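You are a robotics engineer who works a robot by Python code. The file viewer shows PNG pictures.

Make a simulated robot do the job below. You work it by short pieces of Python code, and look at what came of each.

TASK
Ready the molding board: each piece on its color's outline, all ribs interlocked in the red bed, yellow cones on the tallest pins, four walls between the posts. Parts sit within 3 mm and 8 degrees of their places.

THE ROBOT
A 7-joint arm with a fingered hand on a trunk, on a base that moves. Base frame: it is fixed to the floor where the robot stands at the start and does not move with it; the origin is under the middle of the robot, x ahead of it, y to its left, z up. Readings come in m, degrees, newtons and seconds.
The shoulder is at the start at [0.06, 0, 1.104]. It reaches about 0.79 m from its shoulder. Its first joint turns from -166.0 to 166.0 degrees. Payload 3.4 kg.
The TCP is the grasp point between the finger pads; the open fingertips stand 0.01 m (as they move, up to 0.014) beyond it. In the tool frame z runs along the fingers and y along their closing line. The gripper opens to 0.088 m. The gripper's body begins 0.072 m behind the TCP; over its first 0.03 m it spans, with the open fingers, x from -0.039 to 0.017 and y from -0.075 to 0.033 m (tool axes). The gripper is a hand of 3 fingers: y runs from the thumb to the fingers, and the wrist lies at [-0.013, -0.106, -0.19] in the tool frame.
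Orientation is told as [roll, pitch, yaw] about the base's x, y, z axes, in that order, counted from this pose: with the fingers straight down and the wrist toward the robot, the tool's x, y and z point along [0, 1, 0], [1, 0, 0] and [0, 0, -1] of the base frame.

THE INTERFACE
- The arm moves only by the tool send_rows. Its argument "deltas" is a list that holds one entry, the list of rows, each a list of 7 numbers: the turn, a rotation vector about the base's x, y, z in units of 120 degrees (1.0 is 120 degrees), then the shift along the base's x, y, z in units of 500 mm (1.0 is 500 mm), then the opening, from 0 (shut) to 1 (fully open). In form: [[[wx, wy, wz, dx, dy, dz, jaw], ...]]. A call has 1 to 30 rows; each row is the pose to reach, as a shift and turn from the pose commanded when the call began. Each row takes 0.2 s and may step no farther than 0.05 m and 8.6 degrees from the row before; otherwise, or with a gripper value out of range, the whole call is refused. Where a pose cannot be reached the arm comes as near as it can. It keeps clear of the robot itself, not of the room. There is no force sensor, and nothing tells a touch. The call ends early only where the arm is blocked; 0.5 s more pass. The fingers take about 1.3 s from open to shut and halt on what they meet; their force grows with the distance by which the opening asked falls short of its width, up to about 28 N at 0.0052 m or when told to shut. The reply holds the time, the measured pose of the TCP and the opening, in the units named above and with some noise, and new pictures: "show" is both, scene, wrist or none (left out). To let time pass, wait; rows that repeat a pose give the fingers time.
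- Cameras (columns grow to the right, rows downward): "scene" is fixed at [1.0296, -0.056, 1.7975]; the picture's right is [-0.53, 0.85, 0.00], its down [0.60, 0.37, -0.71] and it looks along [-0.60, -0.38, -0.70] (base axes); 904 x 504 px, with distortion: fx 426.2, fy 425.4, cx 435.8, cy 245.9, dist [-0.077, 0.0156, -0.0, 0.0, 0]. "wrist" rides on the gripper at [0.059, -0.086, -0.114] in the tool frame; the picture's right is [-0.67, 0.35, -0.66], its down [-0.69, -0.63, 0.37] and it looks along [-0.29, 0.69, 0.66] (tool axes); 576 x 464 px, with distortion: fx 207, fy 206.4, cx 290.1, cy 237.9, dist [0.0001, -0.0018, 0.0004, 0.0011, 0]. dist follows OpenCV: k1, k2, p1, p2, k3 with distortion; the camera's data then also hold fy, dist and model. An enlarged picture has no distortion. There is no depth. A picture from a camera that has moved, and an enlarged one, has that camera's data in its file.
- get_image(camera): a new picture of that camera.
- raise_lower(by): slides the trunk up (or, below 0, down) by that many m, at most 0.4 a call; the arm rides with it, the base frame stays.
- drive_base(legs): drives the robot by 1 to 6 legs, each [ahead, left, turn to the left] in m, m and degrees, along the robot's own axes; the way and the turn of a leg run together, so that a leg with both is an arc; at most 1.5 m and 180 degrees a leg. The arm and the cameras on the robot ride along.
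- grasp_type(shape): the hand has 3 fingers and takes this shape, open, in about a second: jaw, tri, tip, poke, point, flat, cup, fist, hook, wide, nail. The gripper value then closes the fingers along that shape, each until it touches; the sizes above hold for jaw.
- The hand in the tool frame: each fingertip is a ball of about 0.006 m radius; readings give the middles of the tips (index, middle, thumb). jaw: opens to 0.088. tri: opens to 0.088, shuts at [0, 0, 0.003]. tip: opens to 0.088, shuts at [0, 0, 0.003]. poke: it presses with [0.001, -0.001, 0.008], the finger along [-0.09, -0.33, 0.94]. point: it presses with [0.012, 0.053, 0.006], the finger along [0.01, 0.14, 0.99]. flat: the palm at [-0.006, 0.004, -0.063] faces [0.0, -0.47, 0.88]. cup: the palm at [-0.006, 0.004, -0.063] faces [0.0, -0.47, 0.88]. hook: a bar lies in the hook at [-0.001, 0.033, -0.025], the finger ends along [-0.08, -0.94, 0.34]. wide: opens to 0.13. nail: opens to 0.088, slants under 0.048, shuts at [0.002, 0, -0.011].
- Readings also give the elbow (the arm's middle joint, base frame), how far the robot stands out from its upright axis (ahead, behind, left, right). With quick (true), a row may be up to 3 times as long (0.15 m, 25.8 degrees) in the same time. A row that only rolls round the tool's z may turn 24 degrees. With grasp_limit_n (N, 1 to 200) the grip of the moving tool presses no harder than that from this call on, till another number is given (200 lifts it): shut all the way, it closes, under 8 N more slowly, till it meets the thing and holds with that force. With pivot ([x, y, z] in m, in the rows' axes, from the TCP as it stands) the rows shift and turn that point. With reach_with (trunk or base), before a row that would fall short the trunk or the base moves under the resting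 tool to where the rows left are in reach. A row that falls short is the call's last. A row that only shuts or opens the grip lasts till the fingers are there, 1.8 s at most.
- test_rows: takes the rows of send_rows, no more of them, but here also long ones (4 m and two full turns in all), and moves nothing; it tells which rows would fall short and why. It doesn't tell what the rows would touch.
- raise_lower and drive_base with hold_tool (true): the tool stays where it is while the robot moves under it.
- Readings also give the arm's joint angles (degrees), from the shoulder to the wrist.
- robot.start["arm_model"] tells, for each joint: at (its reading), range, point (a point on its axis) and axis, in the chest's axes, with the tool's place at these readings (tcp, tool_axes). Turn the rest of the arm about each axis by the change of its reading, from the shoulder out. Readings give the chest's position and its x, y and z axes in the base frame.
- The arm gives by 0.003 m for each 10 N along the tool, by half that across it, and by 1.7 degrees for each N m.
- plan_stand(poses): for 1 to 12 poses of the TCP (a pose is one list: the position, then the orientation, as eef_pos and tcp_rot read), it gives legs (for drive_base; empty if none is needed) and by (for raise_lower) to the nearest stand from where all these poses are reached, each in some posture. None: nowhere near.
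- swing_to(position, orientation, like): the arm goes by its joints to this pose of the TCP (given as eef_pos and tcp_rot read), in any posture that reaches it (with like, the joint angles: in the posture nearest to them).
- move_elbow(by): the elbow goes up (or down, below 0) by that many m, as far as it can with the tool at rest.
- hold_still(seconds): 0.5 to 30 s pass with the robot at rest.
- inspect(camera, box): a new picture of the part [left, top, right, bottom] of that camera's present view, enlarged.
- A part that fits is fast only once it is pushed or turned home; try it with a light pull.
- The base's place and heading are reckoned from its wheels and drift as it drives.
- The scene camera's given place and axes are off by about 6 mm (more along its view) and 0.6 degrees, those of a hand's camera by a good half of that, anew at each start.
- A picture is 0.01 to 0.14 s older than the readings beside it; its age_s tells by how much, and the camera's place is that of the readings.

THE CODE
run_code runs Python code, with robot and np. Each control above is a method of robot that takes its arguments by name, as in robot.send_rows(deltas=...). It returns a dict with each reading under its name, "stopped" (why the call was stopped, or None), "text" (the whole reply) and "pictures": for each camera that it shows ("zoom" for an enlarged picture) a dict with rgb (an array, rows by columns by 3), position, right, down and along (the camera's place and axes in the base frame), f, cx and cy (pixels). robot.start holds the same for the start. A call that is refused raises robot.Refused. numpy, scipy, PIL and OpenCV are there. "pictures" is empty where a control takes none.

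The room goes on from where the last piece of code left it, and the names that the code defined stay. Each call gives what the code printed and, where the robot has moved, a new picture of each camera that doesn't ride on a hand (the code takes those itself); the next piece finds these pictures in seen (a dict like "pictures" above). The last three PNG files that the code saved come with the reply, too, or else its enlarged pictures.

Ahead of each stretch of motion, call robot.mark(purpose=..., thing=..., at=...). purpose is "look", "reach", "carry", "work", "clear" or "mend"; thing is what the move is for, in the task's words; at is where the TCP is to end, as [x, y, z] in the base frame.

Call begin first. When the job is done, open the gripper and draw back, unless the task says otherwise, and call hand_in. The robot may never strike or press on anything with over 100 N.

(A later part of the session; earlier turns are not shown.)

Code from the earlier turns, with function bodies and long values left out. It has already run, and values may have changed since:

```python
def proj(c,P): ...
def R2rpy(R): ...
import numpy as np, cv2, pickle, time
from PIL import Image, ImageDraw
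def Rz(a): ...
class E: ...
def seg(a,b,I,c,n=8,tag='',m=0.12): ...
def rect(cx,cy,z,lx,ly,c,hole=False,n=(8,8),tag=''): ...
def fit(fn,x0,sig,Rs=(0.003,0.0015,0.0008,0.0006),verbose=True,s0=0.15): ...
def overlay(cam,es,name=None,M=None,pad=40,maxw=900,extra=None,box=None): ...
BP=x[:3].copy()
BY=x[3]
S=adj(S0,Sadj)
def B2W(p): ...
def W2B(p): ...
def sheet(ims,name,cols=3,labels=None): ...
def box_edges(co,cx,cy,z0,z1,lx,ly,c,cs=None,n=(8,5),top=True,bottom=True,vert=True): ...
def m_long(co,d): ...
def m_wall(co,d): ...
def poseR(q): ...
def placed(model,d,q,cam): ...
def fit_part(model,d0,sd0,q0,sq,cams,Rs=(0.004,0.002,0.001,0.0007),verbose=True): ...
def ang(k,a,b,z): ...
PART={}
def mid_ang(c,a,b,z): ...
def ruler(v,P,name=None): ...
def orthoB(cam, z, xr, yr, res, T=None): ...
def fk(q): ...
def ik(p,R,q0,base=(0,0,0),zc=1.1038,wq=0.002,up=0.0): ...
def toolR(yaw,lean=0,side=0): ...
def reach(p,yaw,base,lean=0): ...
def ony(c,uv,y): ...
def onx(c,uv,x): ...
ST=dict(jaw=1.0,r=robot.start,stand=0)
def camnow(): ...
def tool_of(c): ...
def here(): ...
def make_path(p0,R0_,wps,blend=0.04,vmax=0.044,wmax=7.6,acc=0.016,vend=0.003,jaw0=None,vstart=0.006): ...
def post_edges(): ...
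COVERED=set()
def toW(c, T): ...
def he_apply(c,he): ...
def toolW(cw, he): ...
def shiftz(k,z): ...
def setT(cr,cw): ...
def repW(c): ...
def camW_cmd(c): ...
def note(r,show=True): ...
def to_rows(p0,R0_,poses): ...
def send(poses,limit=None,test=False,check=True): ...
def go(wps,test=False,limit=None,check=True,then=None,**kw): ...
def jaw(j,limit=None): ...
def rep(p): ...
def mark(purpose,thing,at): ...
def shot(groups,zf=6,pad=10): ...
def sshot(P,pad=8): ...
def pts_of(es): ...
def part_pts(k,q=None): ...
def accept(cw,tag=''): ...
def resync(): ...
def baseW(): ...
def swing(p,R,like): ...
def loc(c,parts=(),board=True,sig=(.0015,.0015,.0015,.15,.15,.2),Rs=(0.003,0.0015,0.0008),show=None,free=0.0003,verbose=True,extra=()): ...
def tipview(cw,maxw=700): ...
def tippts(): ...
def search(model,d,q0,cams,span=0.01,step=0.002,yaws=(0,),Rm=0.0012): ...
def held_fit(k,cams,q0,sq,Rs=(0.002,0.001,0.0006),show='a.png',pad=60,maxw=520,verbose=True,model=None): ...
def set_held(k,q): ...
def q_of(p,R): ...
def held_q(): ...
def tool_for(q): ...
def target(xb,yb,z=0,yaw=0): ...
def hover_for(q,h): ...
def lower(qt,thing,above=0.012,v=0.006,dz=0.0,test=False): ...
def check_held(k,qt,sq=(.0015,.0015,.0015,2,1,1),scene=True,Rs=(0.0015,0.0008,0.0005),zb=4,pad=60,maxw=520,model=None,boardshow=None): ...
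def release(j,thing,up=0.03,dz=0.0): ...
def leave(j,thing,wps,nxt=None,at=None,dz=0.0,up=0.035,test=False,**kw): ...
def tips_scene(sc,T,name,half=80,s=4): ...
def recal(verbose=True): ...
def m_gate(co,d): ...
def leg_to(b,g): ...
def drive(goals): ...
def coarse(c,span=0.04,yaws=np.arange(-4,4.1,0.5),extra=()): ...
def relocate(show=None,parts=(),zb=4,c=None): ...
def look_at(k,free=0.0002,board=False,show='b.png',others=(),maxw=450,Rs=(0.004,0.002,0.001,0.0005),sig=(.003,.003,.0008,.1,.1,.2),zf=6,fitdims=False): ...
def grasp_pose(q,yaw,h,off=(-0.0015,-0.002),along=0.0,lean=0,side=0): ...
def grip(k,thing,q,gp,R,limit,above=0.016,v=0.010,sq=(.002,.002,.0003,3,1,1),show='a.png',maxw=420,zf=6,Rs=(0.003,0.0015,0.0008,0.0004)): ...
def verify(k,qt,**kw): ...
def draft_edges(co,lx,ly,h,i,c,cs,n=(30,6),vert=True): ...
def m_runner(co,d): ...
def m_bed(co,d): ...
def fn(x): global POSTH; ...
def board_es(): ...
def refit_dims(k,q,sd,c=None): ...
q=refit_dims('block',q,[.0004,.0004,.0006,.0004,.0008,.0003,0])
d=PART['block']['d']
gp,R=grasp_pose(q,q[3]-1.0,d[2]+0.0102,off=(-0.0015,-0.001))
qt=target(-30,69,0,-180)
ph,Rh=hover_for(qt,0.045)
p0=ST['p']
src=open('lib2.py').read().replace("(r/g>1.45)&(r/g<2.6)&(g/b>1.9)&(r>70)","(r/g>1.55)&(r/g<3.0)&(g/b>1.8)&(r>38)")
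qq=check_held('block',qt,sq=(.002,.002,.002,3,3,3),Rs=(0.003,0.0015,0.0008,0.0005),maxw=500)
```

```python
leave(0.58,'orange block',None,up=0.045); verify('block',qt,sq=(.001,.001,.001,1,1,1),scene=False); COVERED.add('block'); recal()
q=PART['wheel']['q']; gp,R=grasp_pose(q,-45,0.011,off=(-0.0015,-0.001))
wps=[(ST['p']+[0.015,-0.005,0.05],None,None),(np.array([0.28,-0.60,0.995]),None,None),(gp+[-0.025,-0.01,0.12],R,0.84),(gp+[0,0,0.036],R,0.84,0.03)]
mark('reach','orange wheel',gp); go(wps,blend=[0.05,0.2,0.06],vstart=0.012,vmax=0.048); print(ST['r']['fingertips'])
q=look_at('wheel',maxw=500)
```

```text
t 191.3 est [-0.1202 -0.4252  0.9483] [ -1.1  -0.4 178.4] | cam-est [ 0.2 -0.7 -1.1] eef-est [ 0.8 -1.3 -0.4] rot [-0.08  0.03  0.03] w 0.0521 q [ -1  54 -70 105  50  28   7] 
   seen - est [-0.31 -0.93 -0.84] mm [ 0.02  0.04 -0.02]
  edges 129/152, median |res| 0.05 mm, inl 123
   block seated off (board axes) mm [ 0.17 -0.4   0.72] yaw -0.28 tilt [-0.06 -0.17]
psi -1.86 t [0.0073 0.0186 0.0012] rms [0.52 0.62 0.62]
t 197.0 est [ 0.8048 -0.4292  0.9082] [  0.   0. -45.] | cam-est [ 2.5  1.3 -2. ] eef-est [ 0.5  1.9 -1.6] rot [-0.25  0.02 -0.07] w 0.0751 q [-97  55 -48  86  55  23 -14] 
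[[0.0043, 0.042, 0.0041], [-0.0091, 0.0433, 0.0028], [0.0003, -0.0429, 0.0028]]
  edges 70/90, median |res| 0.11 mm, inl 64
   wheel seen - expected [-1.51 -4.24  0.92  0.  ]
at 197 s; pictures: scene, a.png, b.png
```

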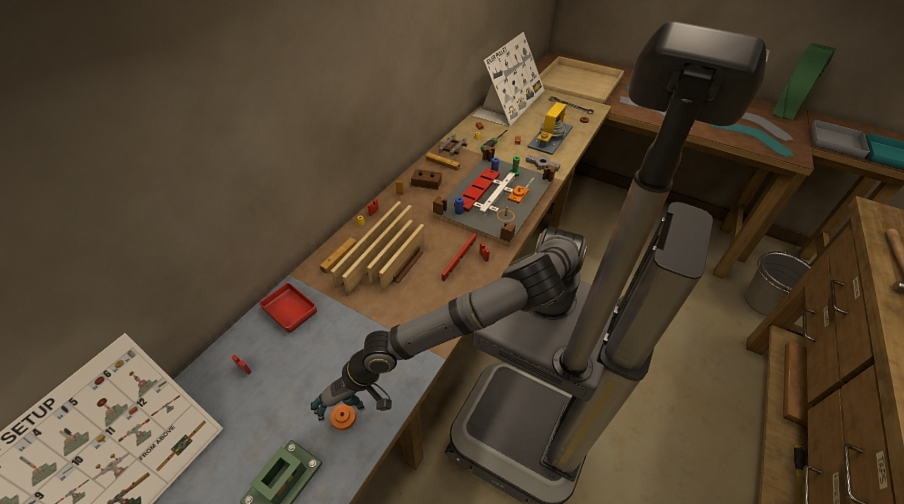

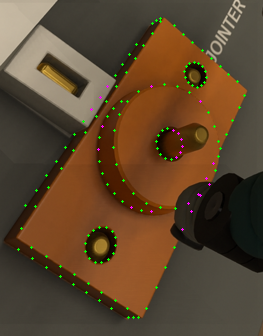

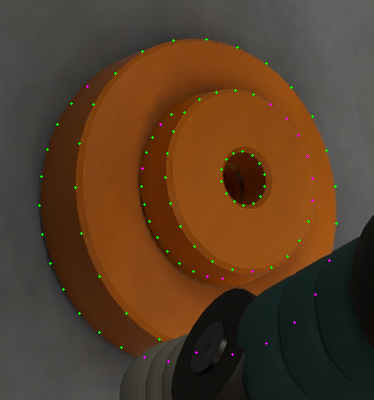

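```python
q=refit_dims('wheel',q,[.0004,.0008,.0004,.001,.0003])
gp,R=grasp_pose(q,-45,0.0105,off=(-0.0015,-0.0015))
qq=grip('wheel','orange wheel',q,gp,R,7,above=0.02,show='b.png',sq=(.002,.002,.0004,0,2,2),Rs=(0.004,0.002,0.001,0.0005),maxw=420)
qt=target(90,76,0,-131); ph,Rh=hover_for(qt,0.045); print(ph,R2rpy(Rh))
mark('carry','orange wheel',tool_for(qt)[0]); p0=ST['p']
go([(p0+[-0.008,-0.005,0.11],ST['R'],None),(np.array([0.30,-0.61,0.99]),None,None),(ph+[0.008,-0.012,0.055],Rh,None),(ph,Rh,None,0.02)],blend=[0.06,0.18,0.05],vmax=0.048); print(ST['r']['fingertips'],ST['r']['elbow'])
qq=check_held('wheel',qt,sq=(.002,.002,.001,0,3,3),Rs=(0.004,0.002,0.001,0.0005),maxw=450)
```

```text
edges 69/90, median |res| 0.09 mm, inl 63
  edges 82/90, median |res| 0.11 mm, inl 65
   dims [27.79 12.78 15.68 20.57  4.59] z [0.93 0.01]
t 200.6 est [ 0.8037 -0.4338  0.8727] [  0.   0. -45.] | cam-est [ 1.1  0.8 -2.4] eef-est [1.4 1.3 0.6] rot [-0.35  0.1  -0.17] w 0.0515 q [-93  58 -42  86  57  18 -17] 
   tips [[0.0063, 0.0301, 0.0021], [-0.0099, 0.0295, 0.0029], [0.0, -0.0326, 0.0034]]
  edges 60/90, median |res| 0.06 mm, inl 56
   in tool [-1.82 -1.91 10.23] pose [ 0.801  -0.4338  0.8624  0.     -0.1988 -0.5582]
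[ 0.0004 -0.4169  0.9381] [  -0.2542    0.5353 -175.1263]
t 206.1 est [ 0.0004 -0.4169  0.9381] [  -0.3    0.5 -175.1] | cam-est [-0.8 -0.8  0. ] eef-est [-0.3  0.7  0.3] rot [ 0.05  0.42 -0.17] w 0.0509 q [-29  42 -78 130  48  18   7] 
[[0.0049, 0.0291, 0.0038], [-0.0099, 0.0295, 0.0029], [0.0, -0.0326, 0.0034]] [0.3659, -0.3461, 1.292]
  edges 866/1094, median |res| 0.09 mm, inl 789
   cam [-0.22  0.08 -1.17] [ 0.13  0.3  -0.19] sd [0.04 0.07 0.09] [0.02 0.02 0.01] {}
   seen - est [-0.64  0.64 -0.58] mm [ 0.13  0.3  -0.19]
  edges 61/90, median |res| 0.07 mm, inl 53
  edges 0/90, median |res| -1.00 mm, inl 0
   in tool [-1.94 -1.72 10.21] pose [   0.0014   -0.4141    0.9274 -130.3205   -0.8935    1.2921]
   off target (board axes) mm [-0.88  0.78 44.43] yaw -0.19 tilt [-0.89  1.29] sd [0.36 0.18 0.36 0.   0.3  0.41]
at 206 s; pictures: scene, b.png, a.png
```

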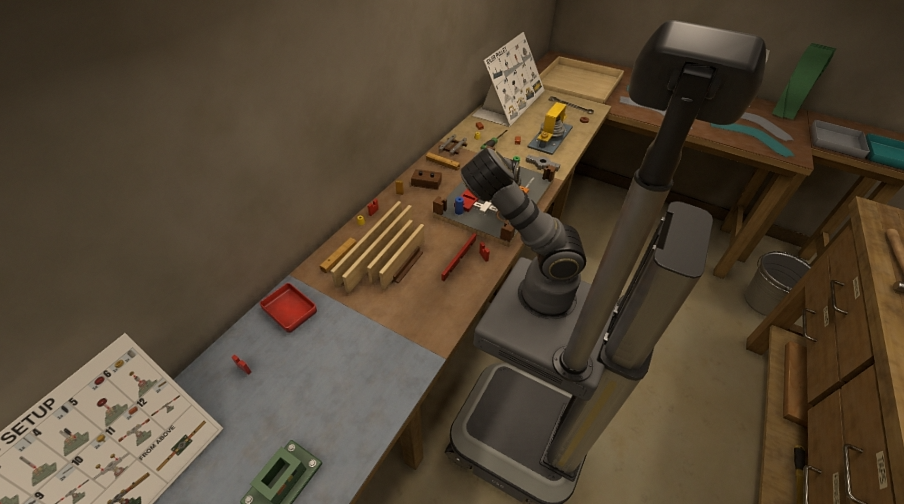

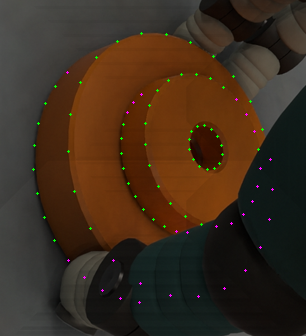

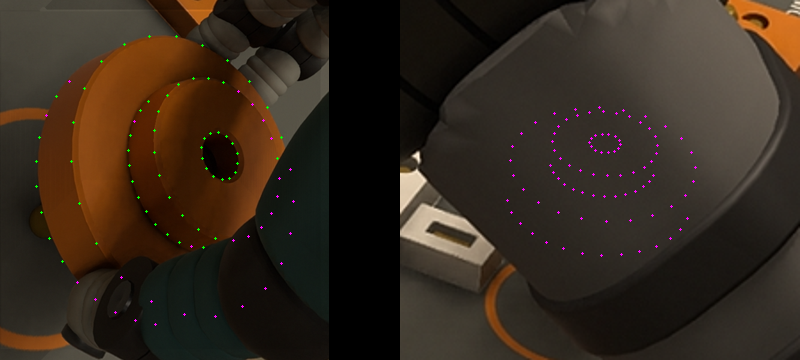

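```python
lower(qt,'orange wheel',0.039,v=0.008,dz=0.0003); print(ST['r']['fingertips'])
qq=check_held('wheel',qt,sq=(.002,.002,.001,0,3,3),Rs=(0.003,0.0015,0.0008,0.0005),maxw=450,scene=False)
B=baseW(); print(B)
for k in('cr1','cr2','cr3','long','coneA','coneB'): print(k,PART[k]['q'],PART[k]['d'])
print(PART['bed']['q'],W2B(PART['bed']['q'][:3]))
```

```text
t 208.5 est [ 0.0007 -0.4167  0.8935] [   1.1   -0.  -175.1] | cam-est [ 1.4 -0.5 -1.3] eef-est [ 0.9  0.5 -1. ] rot [0.06 0.08 0.35] w 0.0495 q [-16  38 -61 132  53   5   2] 
[[0.0053, 0.0303, 0.0031], [-0.0096, 0.0299, 0.003], [0.0017, -0.0332, 0.0025]]
  edges 823/1094, median |res| 0.10 mm, inl 737
   cam [ 0.83  1.05 -1.06] [0.05 0.02 0.27] sd [0.04 0.06 0.08] [0.02 0.01 0.01] {}
   seen - est [ 0.57  0.73 -0.98] mm [0.05 0.02 0.27]
  edges 52/90, median |res| 0.07 mm, inl 45
   in tool [-0.79 -1.82  9.85] pose [   0.003    -0.4152    0.8826 -129.853     0.0942    0.3741]
   off target (board axes) mm [ 0.75 -0.39 -0.3 ] yaw 0.27 tilt [0.09 0.37] sd [0.37 0.16 0.42 0.   0.32 0.46]
(np.float64(0.29688903389174887), np.float64(-0.10660663645062023), np.float64(-89.06497311236203))
cr1 [ 0.1897 -0.3974  0.8612 55.9485] [0.0432 0.0092 0.0427 0.012  0.0127]
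cr2 [  0.2004  -0.8124   0.8612 180.3019] [0.043  0.0093 0.0427 0.0121 0.012 ]
cr3 [ 0.8428 -0.7178  0.8612 89.0687] [0.043  0.0091 0.0431 0.0118 0.0129]
long [ 0.2382 -0.4547  0.8612  0.9205] [ 0.1989  0.0092  0.0271  0.012   0.0136 -0.0651 -0.      0.0647]
coneA [ 0.2645 -0.8161  0.8612  0.    ] [0.0133 0.0094 0.0223 0.0045]
coneB [-0.4148 -0.7426  0.8612  0.    ] [0.0133 0.0093 0.0233 0.0043]
[-0.0657 -0.5564  0.8828  0.8494 -0.0227  0.0132] [ 0.0199 -0.0645 -0.0001]
at 209 s; pictures: scene, a.png
```

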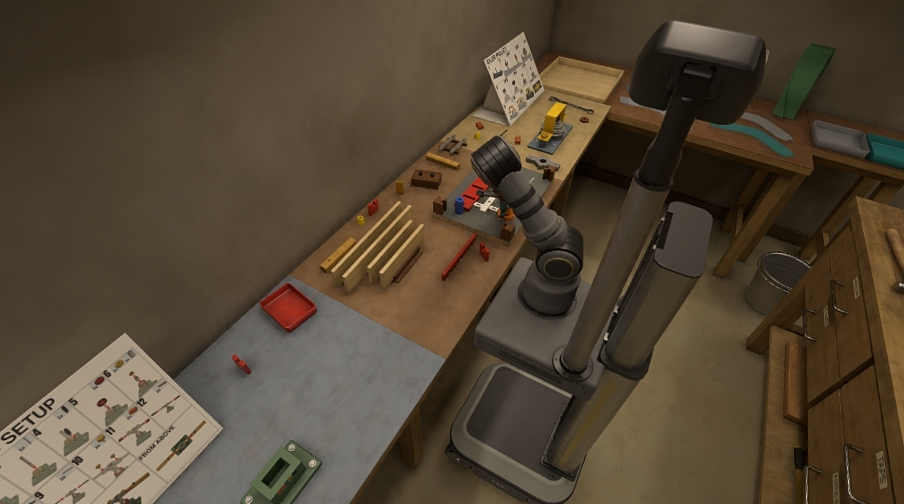

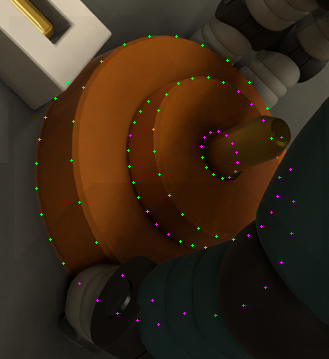

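```python
leave(0.80,'orange wheel',None,up=0.055); verify('wheel',qt,sq=(.001,.001,.001,0,1,1),scene=False); COVERED.add('wheel'); recal()
DC=np.array([.0435,.0095,.0437,.012,.014])
for k in('cr1','cr2','cr3'): PART[k]['d']=DC.copy()
q=PART['cr1']['q']; gp,R=grasp_pose(q,q[3]-270,0.0275,off=(-0.0012,-0.001))
wps=[(ST['p']+[0.02,-0.004,0.035],None,None),(gp+[-0.01,0,0.09],R,0.32),(gp+[0,0,0.04],R,0.32,0.03)]
mark('reach','red rib',gp); go(wps,blend=0.05,vstart=0.012); print(ST['r']['fingertips'],ST['r']['elbow'])
q=look_at('cr1',maxw=600)
```

```text
t 210.8 est [ 0.0013 -0.416   0.9475] [   1.1   -0.1 -174.9] | cam-est [ 0.8  0.1 -0.1] eef-est [ 0.5  0.  -1. ] rot [ 0.03 -0.08 -0.02] w 0.0704 q [-32  41 -81 132  50  18   4] 
   seen - est [ 0.1  -0.31 -0.84] mm [ 0.03 -0.11  0.03]
  edges 68/90, median |res| 0.08 mm, inl 57
   wheel seated off (board axes) mm [ 1.43 -0.17 -0.24] yaw 0.00 tilt [-0.16  0.03]
psi -1.87 t [0.0073 0.0187 0.0012] rms [0.54 0.67 0.61]
t 213.9 est [ 0.1882 -0.3978  0.9287] [  0.    0.  145.9] | cam-est [ 1.5 -0.9 -1.4] eef-est [-0.6 -0.6 -1.4] rot [-0.29  0.12 -0.27] w 0.0282 q [-73  80 -90 136  48  68  72] 
[[0.0045, 0.0194, 0.0025], [-0.0086, 0.0199, 0.0026], [0.0001, -0.0202, 0.0032]] [0.5383, -0.2694, 1.1518]
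  edges 38/74, median |res| 0.05 mm, inl 33
   cr1 seen - expected [-0.55  0.31 -0.28  0.15]
at 214 s; pictures: scene, a.png, b.png
```

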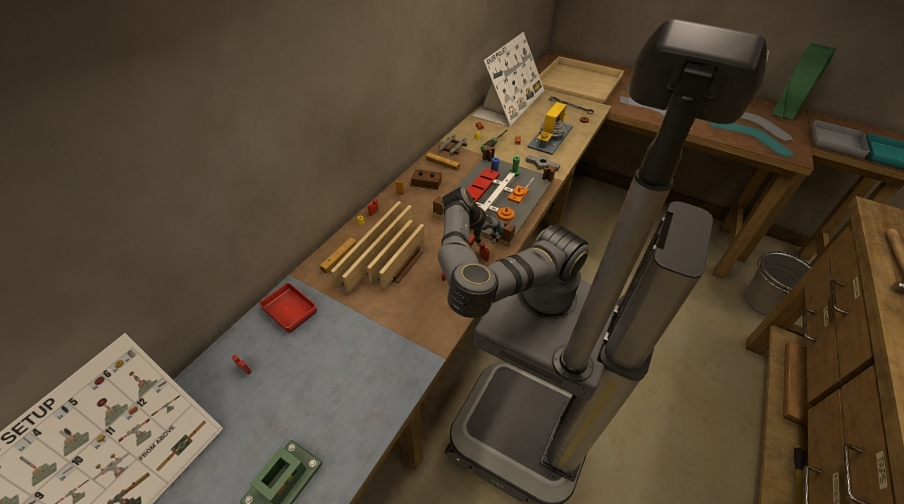

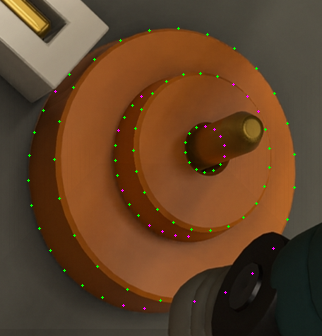

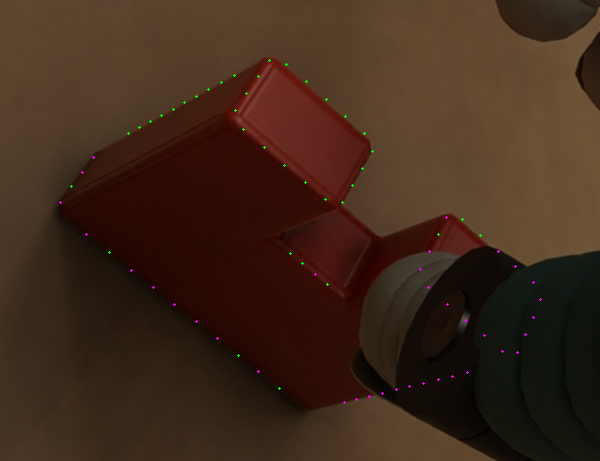

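```python
src=open('lib2.py').read().replace("g=np.linalg.norm(gaussian_filter1d(pr,1.8,axis=0,order=1),axis=1)*2","g=np.linalg.norm(gaussian_filter1d(pr if C[i] not in('red','orange','yellow') else 60*np.log(pr+14),1.8,axis=0,order=1),axis=1)*2").replace("(r/g>2.0)&(r>28)&(b/g>0.5)","(r/g>2.0)&(r>16)&(b/g>0.35)")
open('lib2.py','w').write(src); exec(src)
lib=r'''
def m_cross(co,d):
    L,T,H,nw,nd=d[:5]; w=(L-nw)/2; z0=0.0003; sy=np.sign(co[1]); y=sy*T/2
    es=box_edges(co,0,0,z0,H,L,T,'red',n=(16,6),top=False,vert=False)+rect((L-w)/2,0,H,w,T,'red',False,(8,6),'top')+rect(-(L-w)/2,0,H,w,T,'red',False,(8,6),'top')
    for sx in(-1,1):
        for s in(-1,1):
            vx,vy=co[0]*sx>L/2,co[1]*s>T/2
            if vx!=vy: es.append(seg([sx*L/2,s*T/2,z0],[sx*L/2,s*T/2,H],[0,-s,0] if vx else [-sx,0,0],'red',16,'vert',0.08))
    es.append(seg([-nw/2,-y,H-nd],[nw/2,-y,H-nd],[0,sy,0],'red',5,'notch',0.25))
    sx=np.sign(co[0]); es.append(seg([-sx*nw/2,-y,H-nd],[-sx*nw/2,-y,H],[0,sy,0],'red',6,'notch',0.2))
    return es
'''
open('lib18.py','w').write(lib); exec(lib)
for k in('cr1','cr2','cr3'): PART[k]['m']=m_cross
c=ST['lastc']
def fn(x): return [(c,placed(m_cross,x[16:],x[:4],c))]+[(S,placed(m_cross,x[16:],x[4+4*i:8+4*i],S)) for i in range(3)]
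x,s,Ms=fit(fn,np.r_[q,PART['cr1']['q'],PART['cr2']['q'],PART['cr3']['q'],DC],np.r_[.002,.002,.0006,2,[.002,.002,.0003,2]*3,.0005,.0004,.001,.0005,.001],Rs=(0.0015,0.0008,0.0005)); print(x[:16].reshape(4,4),x[16:]*1000)
DC=x[16:].copy(); q=x[:4]
for i,k in enumerate(('cr1','cr2','cr3')): PART[k]['d']=DC; PART[k]['q']=x[4+4*i:8+4*i]
sheet([overlay(cc,es,None,M,pad=20,maxw=560 if i==0 else 330) for i,((cc,es),M) in enumerate(zip(fn(x)[:3],Ms))],'a.png',3)
```

```text
edges 87/121, median |res| 0.08 mm, inl 80
  edges 116/121, median |res| 0.08 mm, inl 112
  edges 107/121, median |res| 0.09 mm, inl 99
  edges 94/121, median |res| 0.07 mm, inl 65
[[  0.1895  -0.3979   0.8622  55.8697]
 [  0.1901  -0.3973   0.8612  55.6059]
 [  0.2008  -0.8122   0.8611 180.8335]
 [  0.8431  -0.7176   0.8612  89.3115]] [42.9851  9.2262 43.3078 12.0196 14.2341]
at 214 s; pictures: a.png
```

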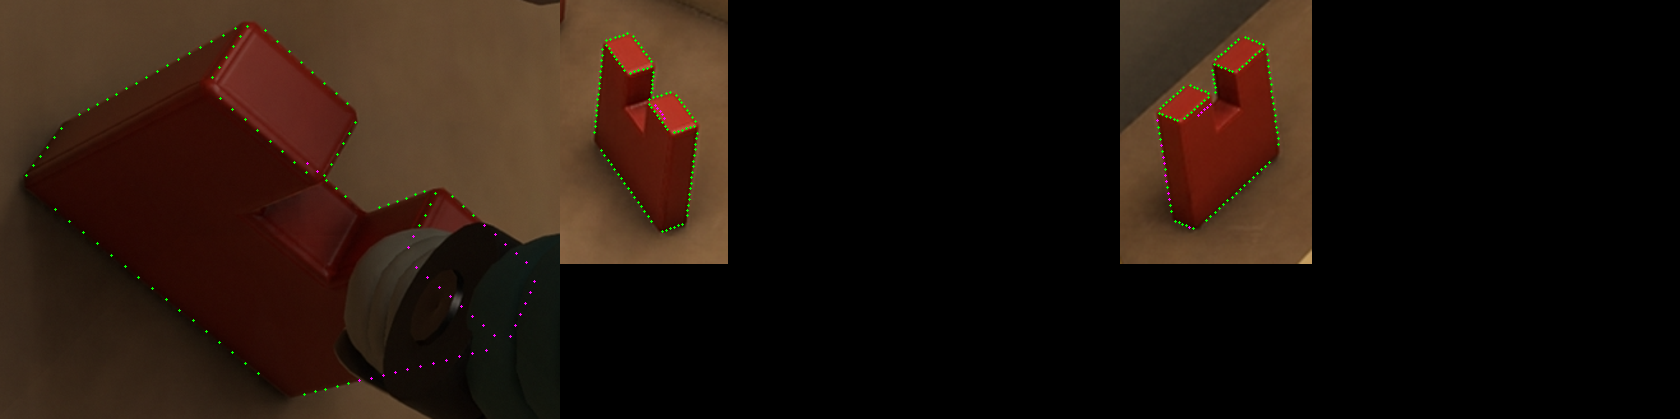

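```python
gp,R=grasp_pose(q,q[3]-270,0.0272,off=(-0.0012,-0.001))
qq=grip('cr1','red rib',q,gp,R,5,above=0.028,v=0.012,show='b.png',sq=(.002,.002,.0004,4,4,2),Rs=(0.004,0.002,0.001,0.0005),maxw=480); print(ST['r']['elbow'])
def slotq(i,yaw):
    b=PART['bed']['q']; return np.r_[b[:3]+Rz(b[3])@[0.065*i,0,0],b[3]+yaw,0,0]
qt=slotq(-1,90); qt[2]=BP[2]; ph,Rh=hover_for(qt,0.024); print(ph,R2rpy(Rh))
mark('carry','red rib',tool_for(qt)[0]); p0=ST['p']
go([(p0+[-0.003,-0.005,0.11],ST['R'],None),(ph+[0.012,0.006,0.068],Rh,None),(ph,Rh,None,0.02)],blend=0.05); print(ST['r']['fingertips'],ST['r']['elbow'])
qq=check_held('cr1',qt,sq=(.002,.002,.0007,4,4,3),Rs=(0.004,0.002,0.001,0.0005),maxw=520)
```

```text
t 216.6 est [ 0.188  -0.3984  0.8894] [  0.    0.  145.9] | cam-est [-0.3  0.3 -0.2] eef-est [ 0.6 -1.5 -0.1] rot [-0.2   0.16 -0.02] w 0.0053 q [-71  82 -83 135  54  65  74] 
   tips [[0.0053, 0.0108, 0.0037], [-0.0103, 0.0088, 0.0036], [-0.0008, -0.0083, 0.0028]]
  edges 78/121, median |res| 0.04 mm, inl 76
   in tool [-1.52 -1.5  26.85] pose [ 0.1901 -0.398   0.8626 50.3879 -4.5516  0.1082]
[0.5367, -0.2802, 1.135]
[-0.1299 -0.5591  0.9338] [  -0.5434   -4.5204 -173.6516]
t 220.6 est [-0.1299 -0.5591  0.9338] [  -0.5   -4.5 -173.7] | cam-est [-1.5 -0.9 -0.9] eef-est [ 0.5 -0.8  1. ] rot [-0.03 -0.09 -0.39] w 0.0064 q [  2  70 -69  79  50  35  21] 
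[[0.0047, 0.0095, 0.0035], [-0.0087, 0.0092, 0.003], [0.0007, -0.0087, 0.003]] [0.2725, -0.4215, 1.1853]
  edges 420/1108, median |res| 0.09 mm, inl 374
   cam [-0.93 -1.51 -1.16] [ 0.14 -0.17 -0.4 ] sd [0.12 0.09 0.14] [0.02 0.04 0.02] {}
   seen - est [-0.29 -0.57 -1.32] mm [ 0.14 -0.17 -0.4 ]
  edges 57/121, median |res| 0.05 mm, inl 50
  edges 31/121, median |res| 0.27 mm, inl 17
   in tool [-1.52 -0.43 27.62] pose [-0.132  -0.558   0.9049 91.0946  2.3976  0.4369]
   off target (board axes) mm [-1.32 -0.58 22.  ] yaw 0.25 tilt [2.4  0.44] sd [0.13 0.17 0.15 0.25 0.17 0.21]
at 221 s; pictures: scene, b.png, a.png
```

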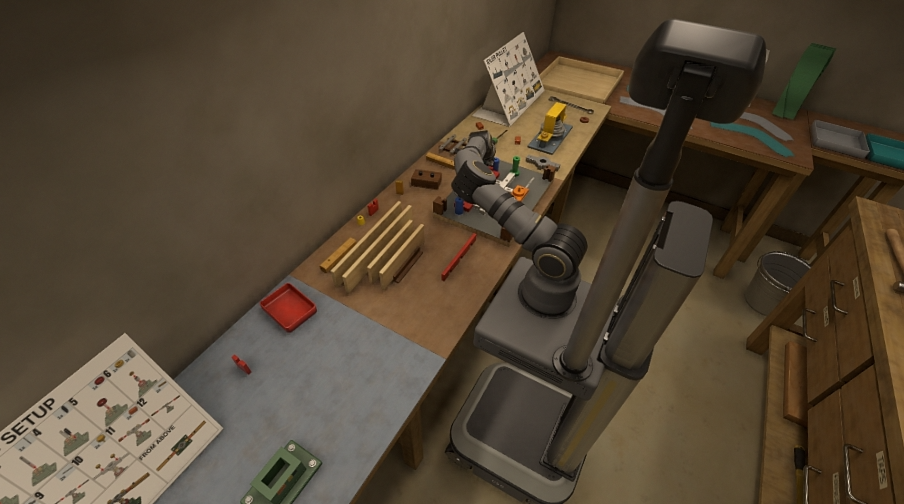

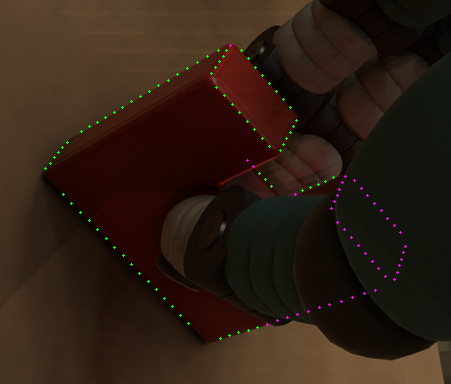

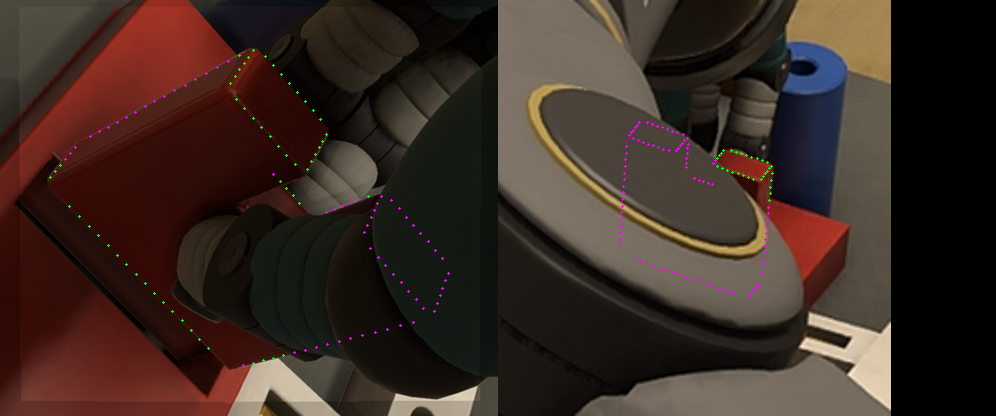

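```python
src=open('lib2.py').read().replace("if C[i] in('red','orange','green','blue','yellow') and cls_ok(co,C[i]) and co.sum()>ci.sum(): continue","if C[i] in('red','orange','green','blue','yellow') and not ST.get('samecol') and cls_ok(co,C[i]) and co.sum()>ci.sum(): continue").replace("(r/g>2.0)&(r>16)&(b/g>0.35)","(r/g>(1.7 if ST.get('samecol') else 2.0))&(r>16)&(b/g>0.35)")
open('lib2.py','w').write(src); exec(src)
_hf=held_fit
def held_fit(k,*a,**kw):
    ST['samecol']=k[:2] in('cr','lo')
    try: return _hf(k,*a,**kw)
    finally: ST['samecol']=False
for cams in (ST['cams'][:1],ST['cams']):
    q1,sd=held_fit('cr1',cams,qq,(.002,.002,.001,3,3,3),Rs=(0.0012,0.0007,0.0004),maxw=700,pad=40); print(q1,sd,np.round((q1[:3]-qt[:3])@Rz(BY)*1000,2))
```

```text
edges 78/121, median |res| 0.05 mm, inl 74
[-0.1319 -0.5582  0.9051 90.9027  2.6355  0.691 ] [0.0002 0.0001 0.0003 0.2886 0.2041 0.1502] [-1.15 -0.85 22.2 ]
  edges 78/121, median |res| 0.06 mm, inl 73
  edges 32/121, median |res| 0.36 mm, inl 13
[-0.1319 -0.5582  0.905  91.1078  2.4842  0.6722] [0.0001 0.0001 0.0001 0.2353 0.1593 0.1376] [-1.24 -0.77 22.1 ]
at 221 s; pictures: a.png
```

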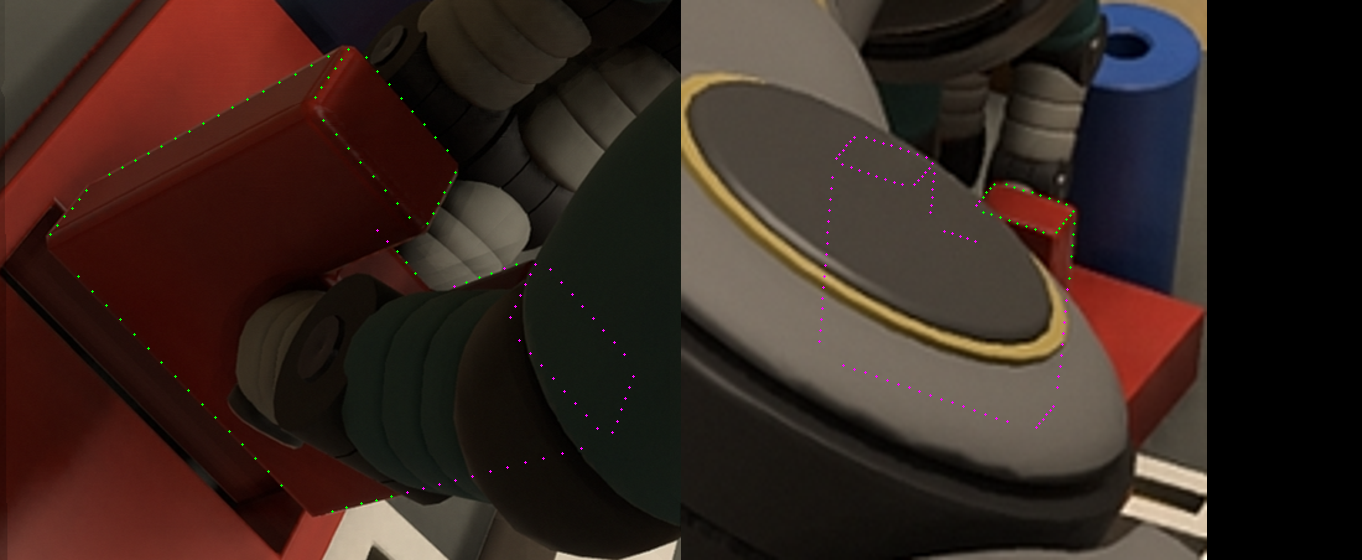

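```python
set_held('cr1',q1); ph,Rh=hover_for(qt,0.0182)
go([(ph,Rh,None,0.006)],vstart=0.003,vend=0.002); print(ST['r']['fingertips'])
qq=check_held('cr1',qt,sq=(.001,.001,.0005,3,3,3),Rs=(0.0015,0.0008,0.0004),maxw=520)
```

```text
in tool [-1.32 -0.5  27.51] pose [-0.1319 -0.5582  0.905  91.1078  2.4842  0.6722]
t 221.8 est [-0.1302 -0.5592  0.9286] [  -1.1   -1.8 -174.3] | cam-est [ 0.4 -0.5  0.6] eef-est [0.9 1.  0.9] rot [-0.29  0.24  0.16] w 0.0064 q [  3  70 -68  77  50  37  21] 
[[0.0047, 0.0095, 0.0035], [-0.0087, 0.0092, 0.003], [0.0007, -0.0087, 0.003]]
  edges 423/1108, median |res| 0.11 mm, inl 362
   cam [ 1.23  0.58 -0.08] [-0.25  0.25  0.16] sd [0.12 0.09 0.13] [0.02 0.04 0.02] {}
   seen - est [ 0.62 -0.15  0.1 ] mm [-0.25  0.25  0.16]
  edges 79/121, median |res| 0.07 mm, inl 71
  edges 1/121, median |res| 2.17 mm, inl 0
   in tool [-0.52 -1.43 27.32] pose [-0.1292 -0.5583  0.9014 91.1    -0.8793  1.1387]
   off target (board axes) mm [ 1.5  -0.99 18.44] yaw 0.25 tilt [-0.88  1.14] sd [0.22 0.11 0.32 0.4  0.22 0.17]
at 222 s; pictures: scene, a.png
```

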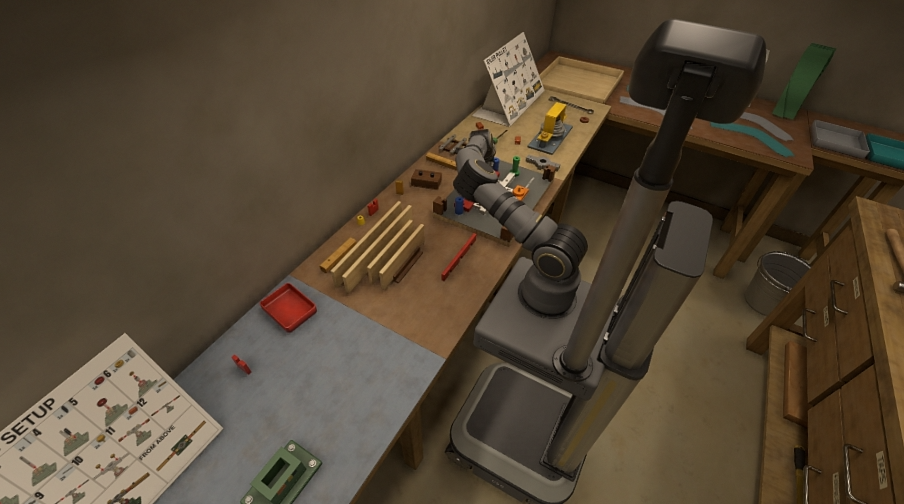

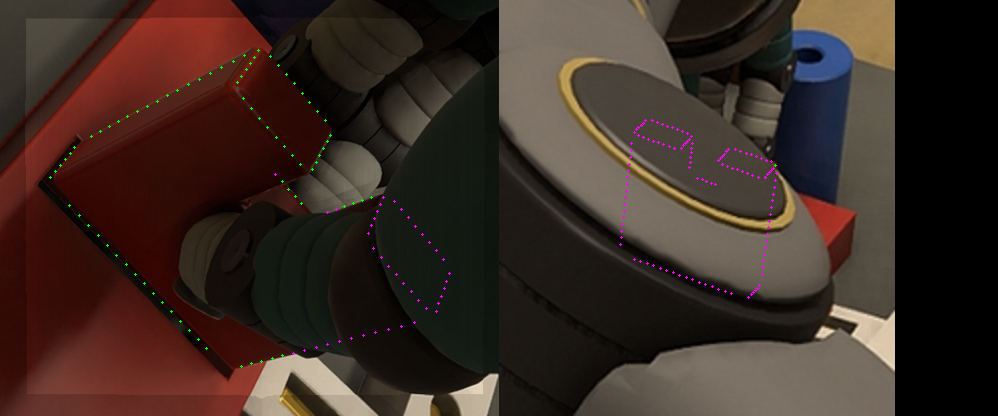

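```python
def bright(cam,g=0.55):
    d=dict(cam); d['rgb']=(255*(cam['rgb']/255.)**g).astype(np.uint8); return d
def slot_es(i):
    P=PART['bed']; d=P['d']; return [e.tf(poseR(P['q']),P['q'][:3]) for e in rect(d[7+i],0,d[2],d[9],d[10],'red',True,(4,14),'slot')]
cw=ST['cams'][0]
es=placed(m_cross,DC,qq,cw); uv=proj(cw,pts_of(es)); l,t=(uv.min(0)-30).astype(int); r,b=(uv.max(0)+30).astype(int)
im1=overlay(bright(cw),es,None,None,maxw=760,extra=pts_of(slot_es(-1)),box=(l,t,r,b))
im2=overlay(bright(cw),es[:1],None,None,maxw=760,box=(l,t,r,b)); sheet([im1,im2],'a.png',2)
```

```text
at 222 s; pictures: a.png
```

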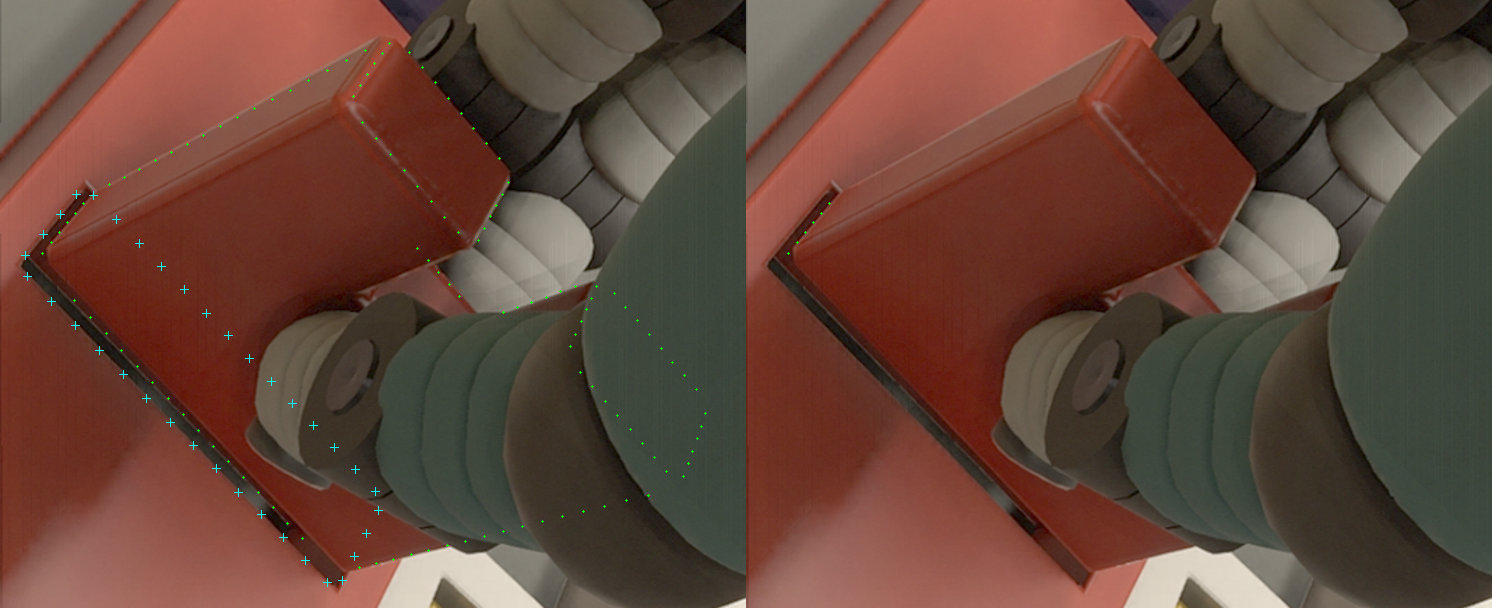

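```python
src=open('lib2.py').read().replace("60*np.log(pr+14)","255*((pr+4)/255)**0.7"); open('lib2.py','w').write(src); exec(src)
ST['hp']=np.array([-1.32,-0.5,27.51])/1000; ST['hR']=toolR(0).T@np.eye(3) if False else ST['hR']
q0=np.r_[ST['p']+ST['R']@ST['hp'],qt[3]+0.16,-0.2,0.2]
q1,sd=held_fit('cr1',[cw],q0,(.001,.001,.0004,2,2,2),Rs=(0.0007,0.0004),show=None); print(q1,np.round((q1[:3]-qt[:3])@Rz(BY)*1000,2),np.round((q0[:3]-qt[:3])@Rz(BY)*1000,2))
sheet([overlay(bright(cw),placed(m_cross,DC,qx,cw),None,None,maxw=700,box=(l,t,r,b)) for qx in(q0,q1)],'a.png',2)
```

```text
edges 79/121, median |res| 0.06 mm, inl 73
[-0.1298 -0.5582  0.9015 90.5972  0.2764  0.6636] [ 0.89 -0.8  18.6 ] [ 0.5  -0.28 18.3 ]
at 222 s; pictures: a.png
```

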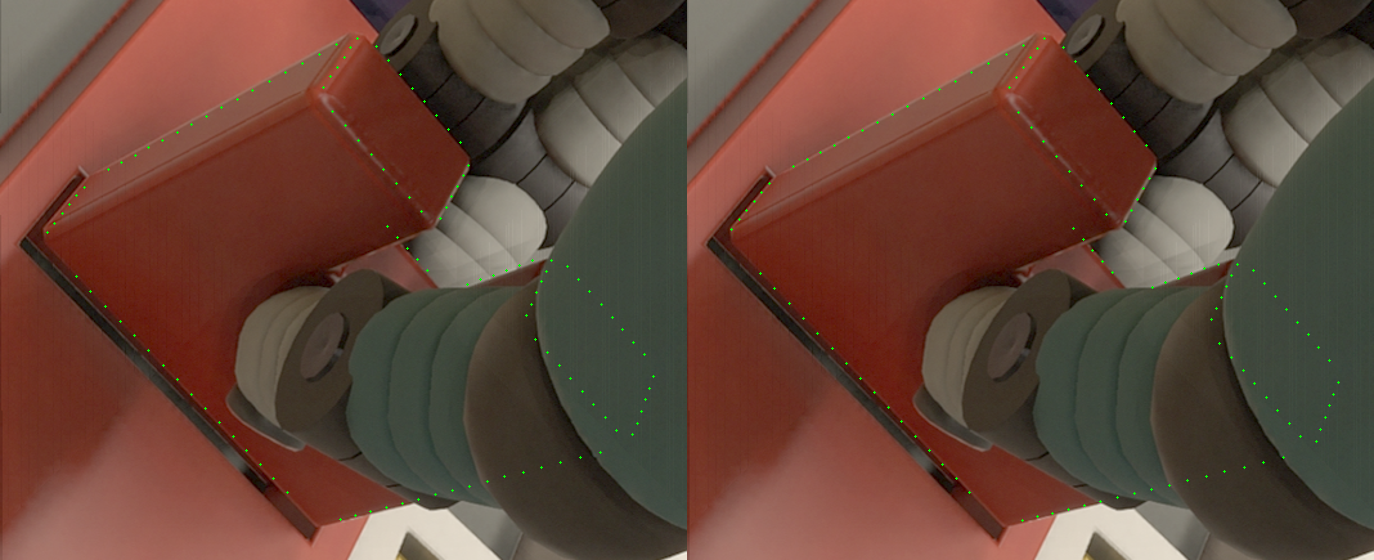

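```python
set_held('cr1',q1)
lower(qt,'red rib',0.0172,v=0.005,dz=0.0003); print(ST['r']['fingertips'])
qq=check_held('cr1',qt,sq=(.001,.001,.002,3,3,3),Rs=(0.0015,0.0008,0.0004),maxw=520,scene=False)
overlay(bright(ST['cams'][0]),placed(m_cross,DC,qq,ST['cams'][0]),'a.png',None,maxw=650,pad=60)
```

```text
in tool [-0.77 -0.83 27.19] pose [-0.1298 -0.5582  0.9015 90.5972  0.2764  0.6636]
t 223.2 est [-0.1306 -0.5589  0.9104] [  -1.5   -1.7 -173.8] | cam-est [-0.4  0.1  1. ] eef-est [0.7 1.2 1. ] rot [ 0.06 -0.   -0.08] w 0.0064 q [  4  72 -67  76  50  36  21] 
[[0.0047, 0.0095, 0.0035], [-0.0087, 0.0092, 0.003], [0.0007, -0.0087, 0.003]]
  edges 385/1108, median |res| 0.10 mm, inl 342
   cam [-0.48 -0.32  0.93] [ 0.12 -0.   -0.22] sd [0.12 0.09 0.13] [0.02 0.04 0.03] {}
   seen - est [-0.28  0.25  1.03] mm [ 0.12 -0.   -0.22]
  edges 56/121, median |res| 0.08 mm, inl 54
   in tool [-0.48 -0.92 26.84] pose [-0.1309 -0.5573  0.8846 89.7577  0.3898 -0.3328]
   off target (board axes) mm [-0.14  0.02  1.66] yaw -1.09 tilt [ 0.39 -0.33] sd [0.38 0.19 0.43 0.64 0.36 0.21]
at 223 s; pictures: scene, a.png
```

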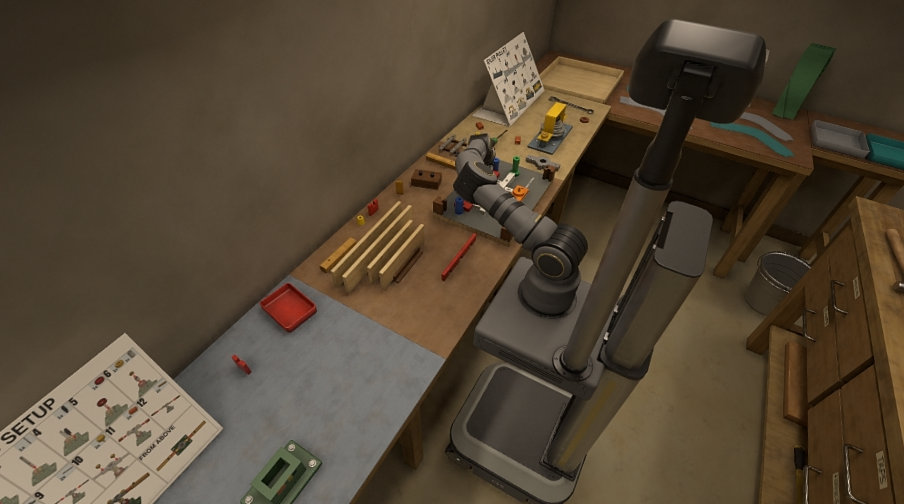

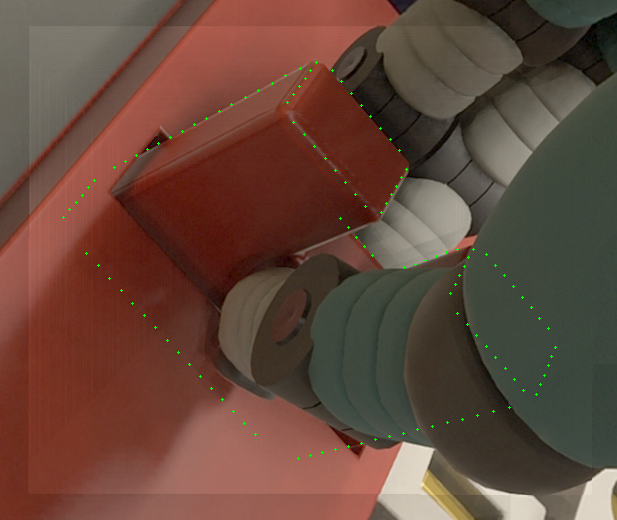

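```python
leave(0.30,'red rib',None,up=0.045,dz=-0.0012)
def m_cross_in(co,d):  # only what stands over the bed
    return [E(e.P[k],e.T[k],e.I[k],e.c,e.tag) for e in m_cross(co,d) for k in [e.P[:,2]>0.019] if k.any()]
verify('cr1',qt,sq=(.001,.001,.001,2,3,2),model=m_cross_in); PART['cr1']['noref']=True; recal()
q=PART['cr2']['q']; gp,R=grasp_pose(q,q[3]-270,0.0272,off=(-0.0012,-0.001))
wps=[(ST['p']+[0.01,-0.008,0.045],None,None),(gp+[-0.012,0.012,0.115],R,0.30),(gp+[0,0.002,0.042],R,0.30,0.025)]
mark('reach','red rib',gp); go(wps,blend=0.05,vstart=0.012); print(ST['r']['fingertips'],ST['r']['elbow'])
q=look_at('cr2',maxw=500)
Image.fromarray(bright(dict(rgb=ST['lastc']['full']))['rgb']).save('c.png')
```

```text
t 225.7 est [-0.1308 -0.5586  0.9552] [  -1.7   -1.7 -174. ] | cam-est [ 0.4  0.7 -0.6] eef-est [-0.3  1.   0.5] rot [-0.16  0.06  0.08] w 0.0237 q [  3  68 -70  76  48  41  20] 
   seen - est [ 0.15  0.1  -0.65] mm [-0.05 -0.05  0.01]
  edges 56/85, median |res| 0.06 mm, inl 53
  edges 0/85, median |res| -1.00 mm, inl 0
   cr1 seated off (board axes) mm [-0.18  0.11  0.28] yaw -0.97 tilt [-0.31  0.46]
psi -1.87 t [0.0073 0.0186 0.0011] rms [0.55 0.66 0.58]
t 229.4 est [ 0.202  -0.8111  0.9303] [  0.    0.  -89.2] | cam-est [ 0.1 -1.4 -2.1] eef-est [ 0.7 -0.1 -0.2] rot [ 0.14 -0.35  0.24] w 0.0237 q [  0  67 -33  46  54  41 -36] 
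[[0.0048, 0.0187, 0.0029], [-0.009, 0.0194, 0.0038], [0.0003, -0.0207, 0.0025]] [0.2944, -0.4261, 1.177]
  edges 87/121, median |res| 0.06 mm, inl 86
   cr2 seen - expected [-1.35 -0.23  1.33 -0.88]
at 229 s; pictures: scene, a.png, b.png, c.png
```

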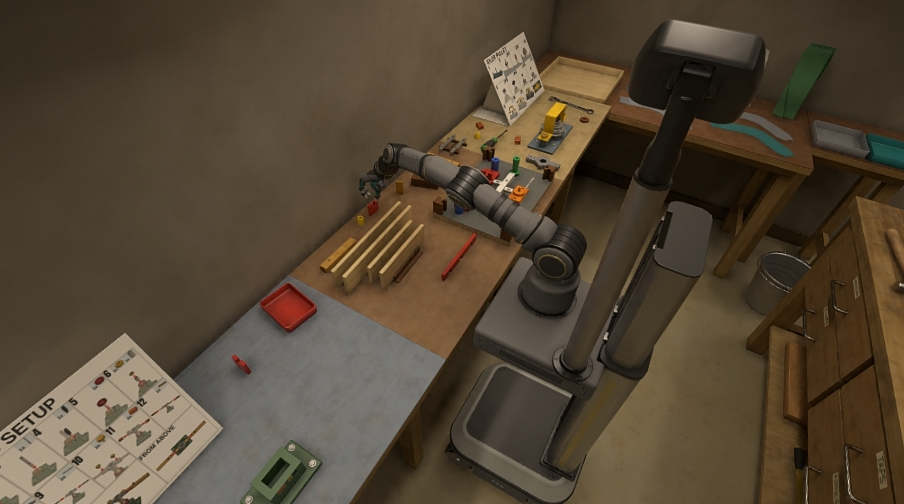

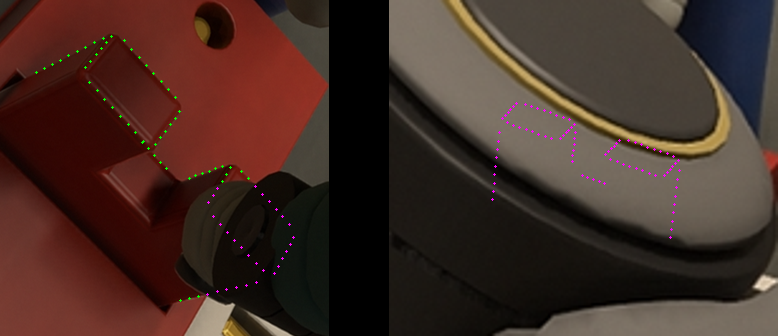

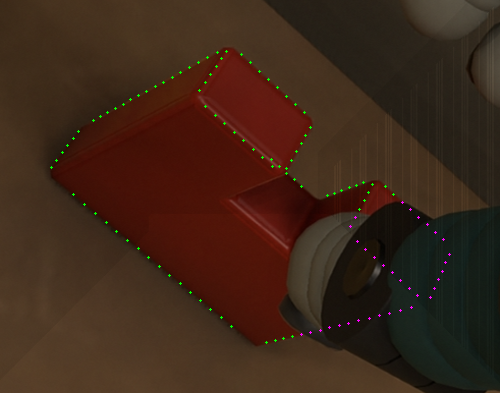

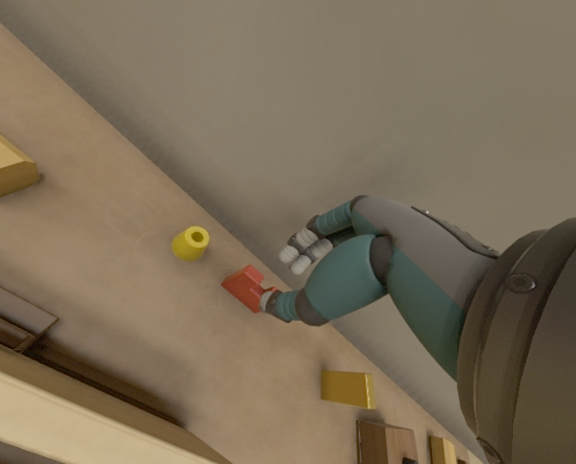

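```python
gp,R=grasp_pose(q,q[3]-270,0.027,off=(-0.0012,0.0))
qq=grip('cr2','red rib',q,gp,R,5,above=0.028,v=0.012,show='b.png',sq=(.002,.002,.0004,4,4,2),Rs=(0.004,0.002,0.001,0.0005),maxw=400)
# aim as if it hung square; the hover picture gives the rest
def square_up():
    q=held_q(); q[4:]*=0.5; ST['hR']=ST['R'].T@poseR(q)
square_up()
qt=slotq(0,90); qt[2]=BP[2]; ph,Rh=hover_for(qt,0.0225); print(ph,R2rpy(Rh))
mark('carry','red rib',tool_for(qt)[0]); p0=ST['p']
go([(p0+[-0.002,0.004,0.12],ST['R'],None),(ph+[0.008,-0.008,0.075],Rh,None),(ph,Rh,None,0.018)],blend=0.05); print(ST['r']['fingertips'],ST['r']['elbow'])
qq=check_held('cr2',qt,sq=(.002,.002,.0007,4,4,3),Rs=(0.003,0.0015,0.0008,0.0004),maxw=450)
overlay(bright(ST['cams'][0]),placed(m_cross,DC,qq,ST['cams'][0]),'c.png',None,maxw=650,pad=30,extra=pts_of(slot_es(0)))
```

```text
t 232.0 est [ 0.2006 -0.8124  0.8895] [  0.   0. -90.] | cam-est [ 1.3  0.4 -1.7] eef-est [ 0.7  0.8 -0.3] rot [ 0.11 -0.36  0.3 ] w 0.0051 q [ -1  72 -35  45  59  38 -38] 
   tips [[0.005, 0.0096, 0.0042], [-0.0098, 0.0093, 0.0038], [0.0009, -0.0096, 0.0016]]
  edges 79/121, median |res| 0.06 mm, inl 77
   in tool [-1.27 -1.72 26.44] pose [  0.1994  -0.8107   0.863  174.5148  -3.6966   0.2006]
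[-0.0664 -0.5579  0.9319] [  -0.2752   -1.8304 -173.7071]
t 236.5 est [-0.0664 -0.5579  0.9319] [  -0.3   -1.8 -173.7] | cam-est [-0.8 -0.7 -1.2] eef-est [-0.2 -2.3 -0.9] rot [-0.    0.16  0.23] w 0.0059 q [-10  65 -70  92  50  34  22] 
[[0.0049, 0.0088, 0.0027], [-0.0098, 0.0093, 0.0038], [0.0012, -0.0092, 0.0031]] [0.3217, -0.4138, 1.2052]
  edges 512/1108, median |res| 0.09 mm, inl 442
   cam [ 0.8  -0.36 -1.06] [0.04 0.16 0.27] sd [0.09 0.08 0.13] [0.02 0.03 0.02] {}
   seen - est [ 0.26 -0.72 -0.75] mm [0.04 0.16 0.27]
  edges 78/121, median |res| 0.04 mm, inl 78
  edges 0/121, median |res| -1.00 mm, inl 0
   in tool [-1.28 -0.71 26.15] pose [-0.0665 -0.5572  0.905  91.6038  1.5752  0.1032]
   off target (board axes) mm [-0.83 -0.78 22.06] yaw 0.75 tilt [1.58 0.1 ] sd [0.21 0.12 0.32 0.28 0.2  0.14]
at 237 s; pictures: scene, b.png, a.png, c.png
```

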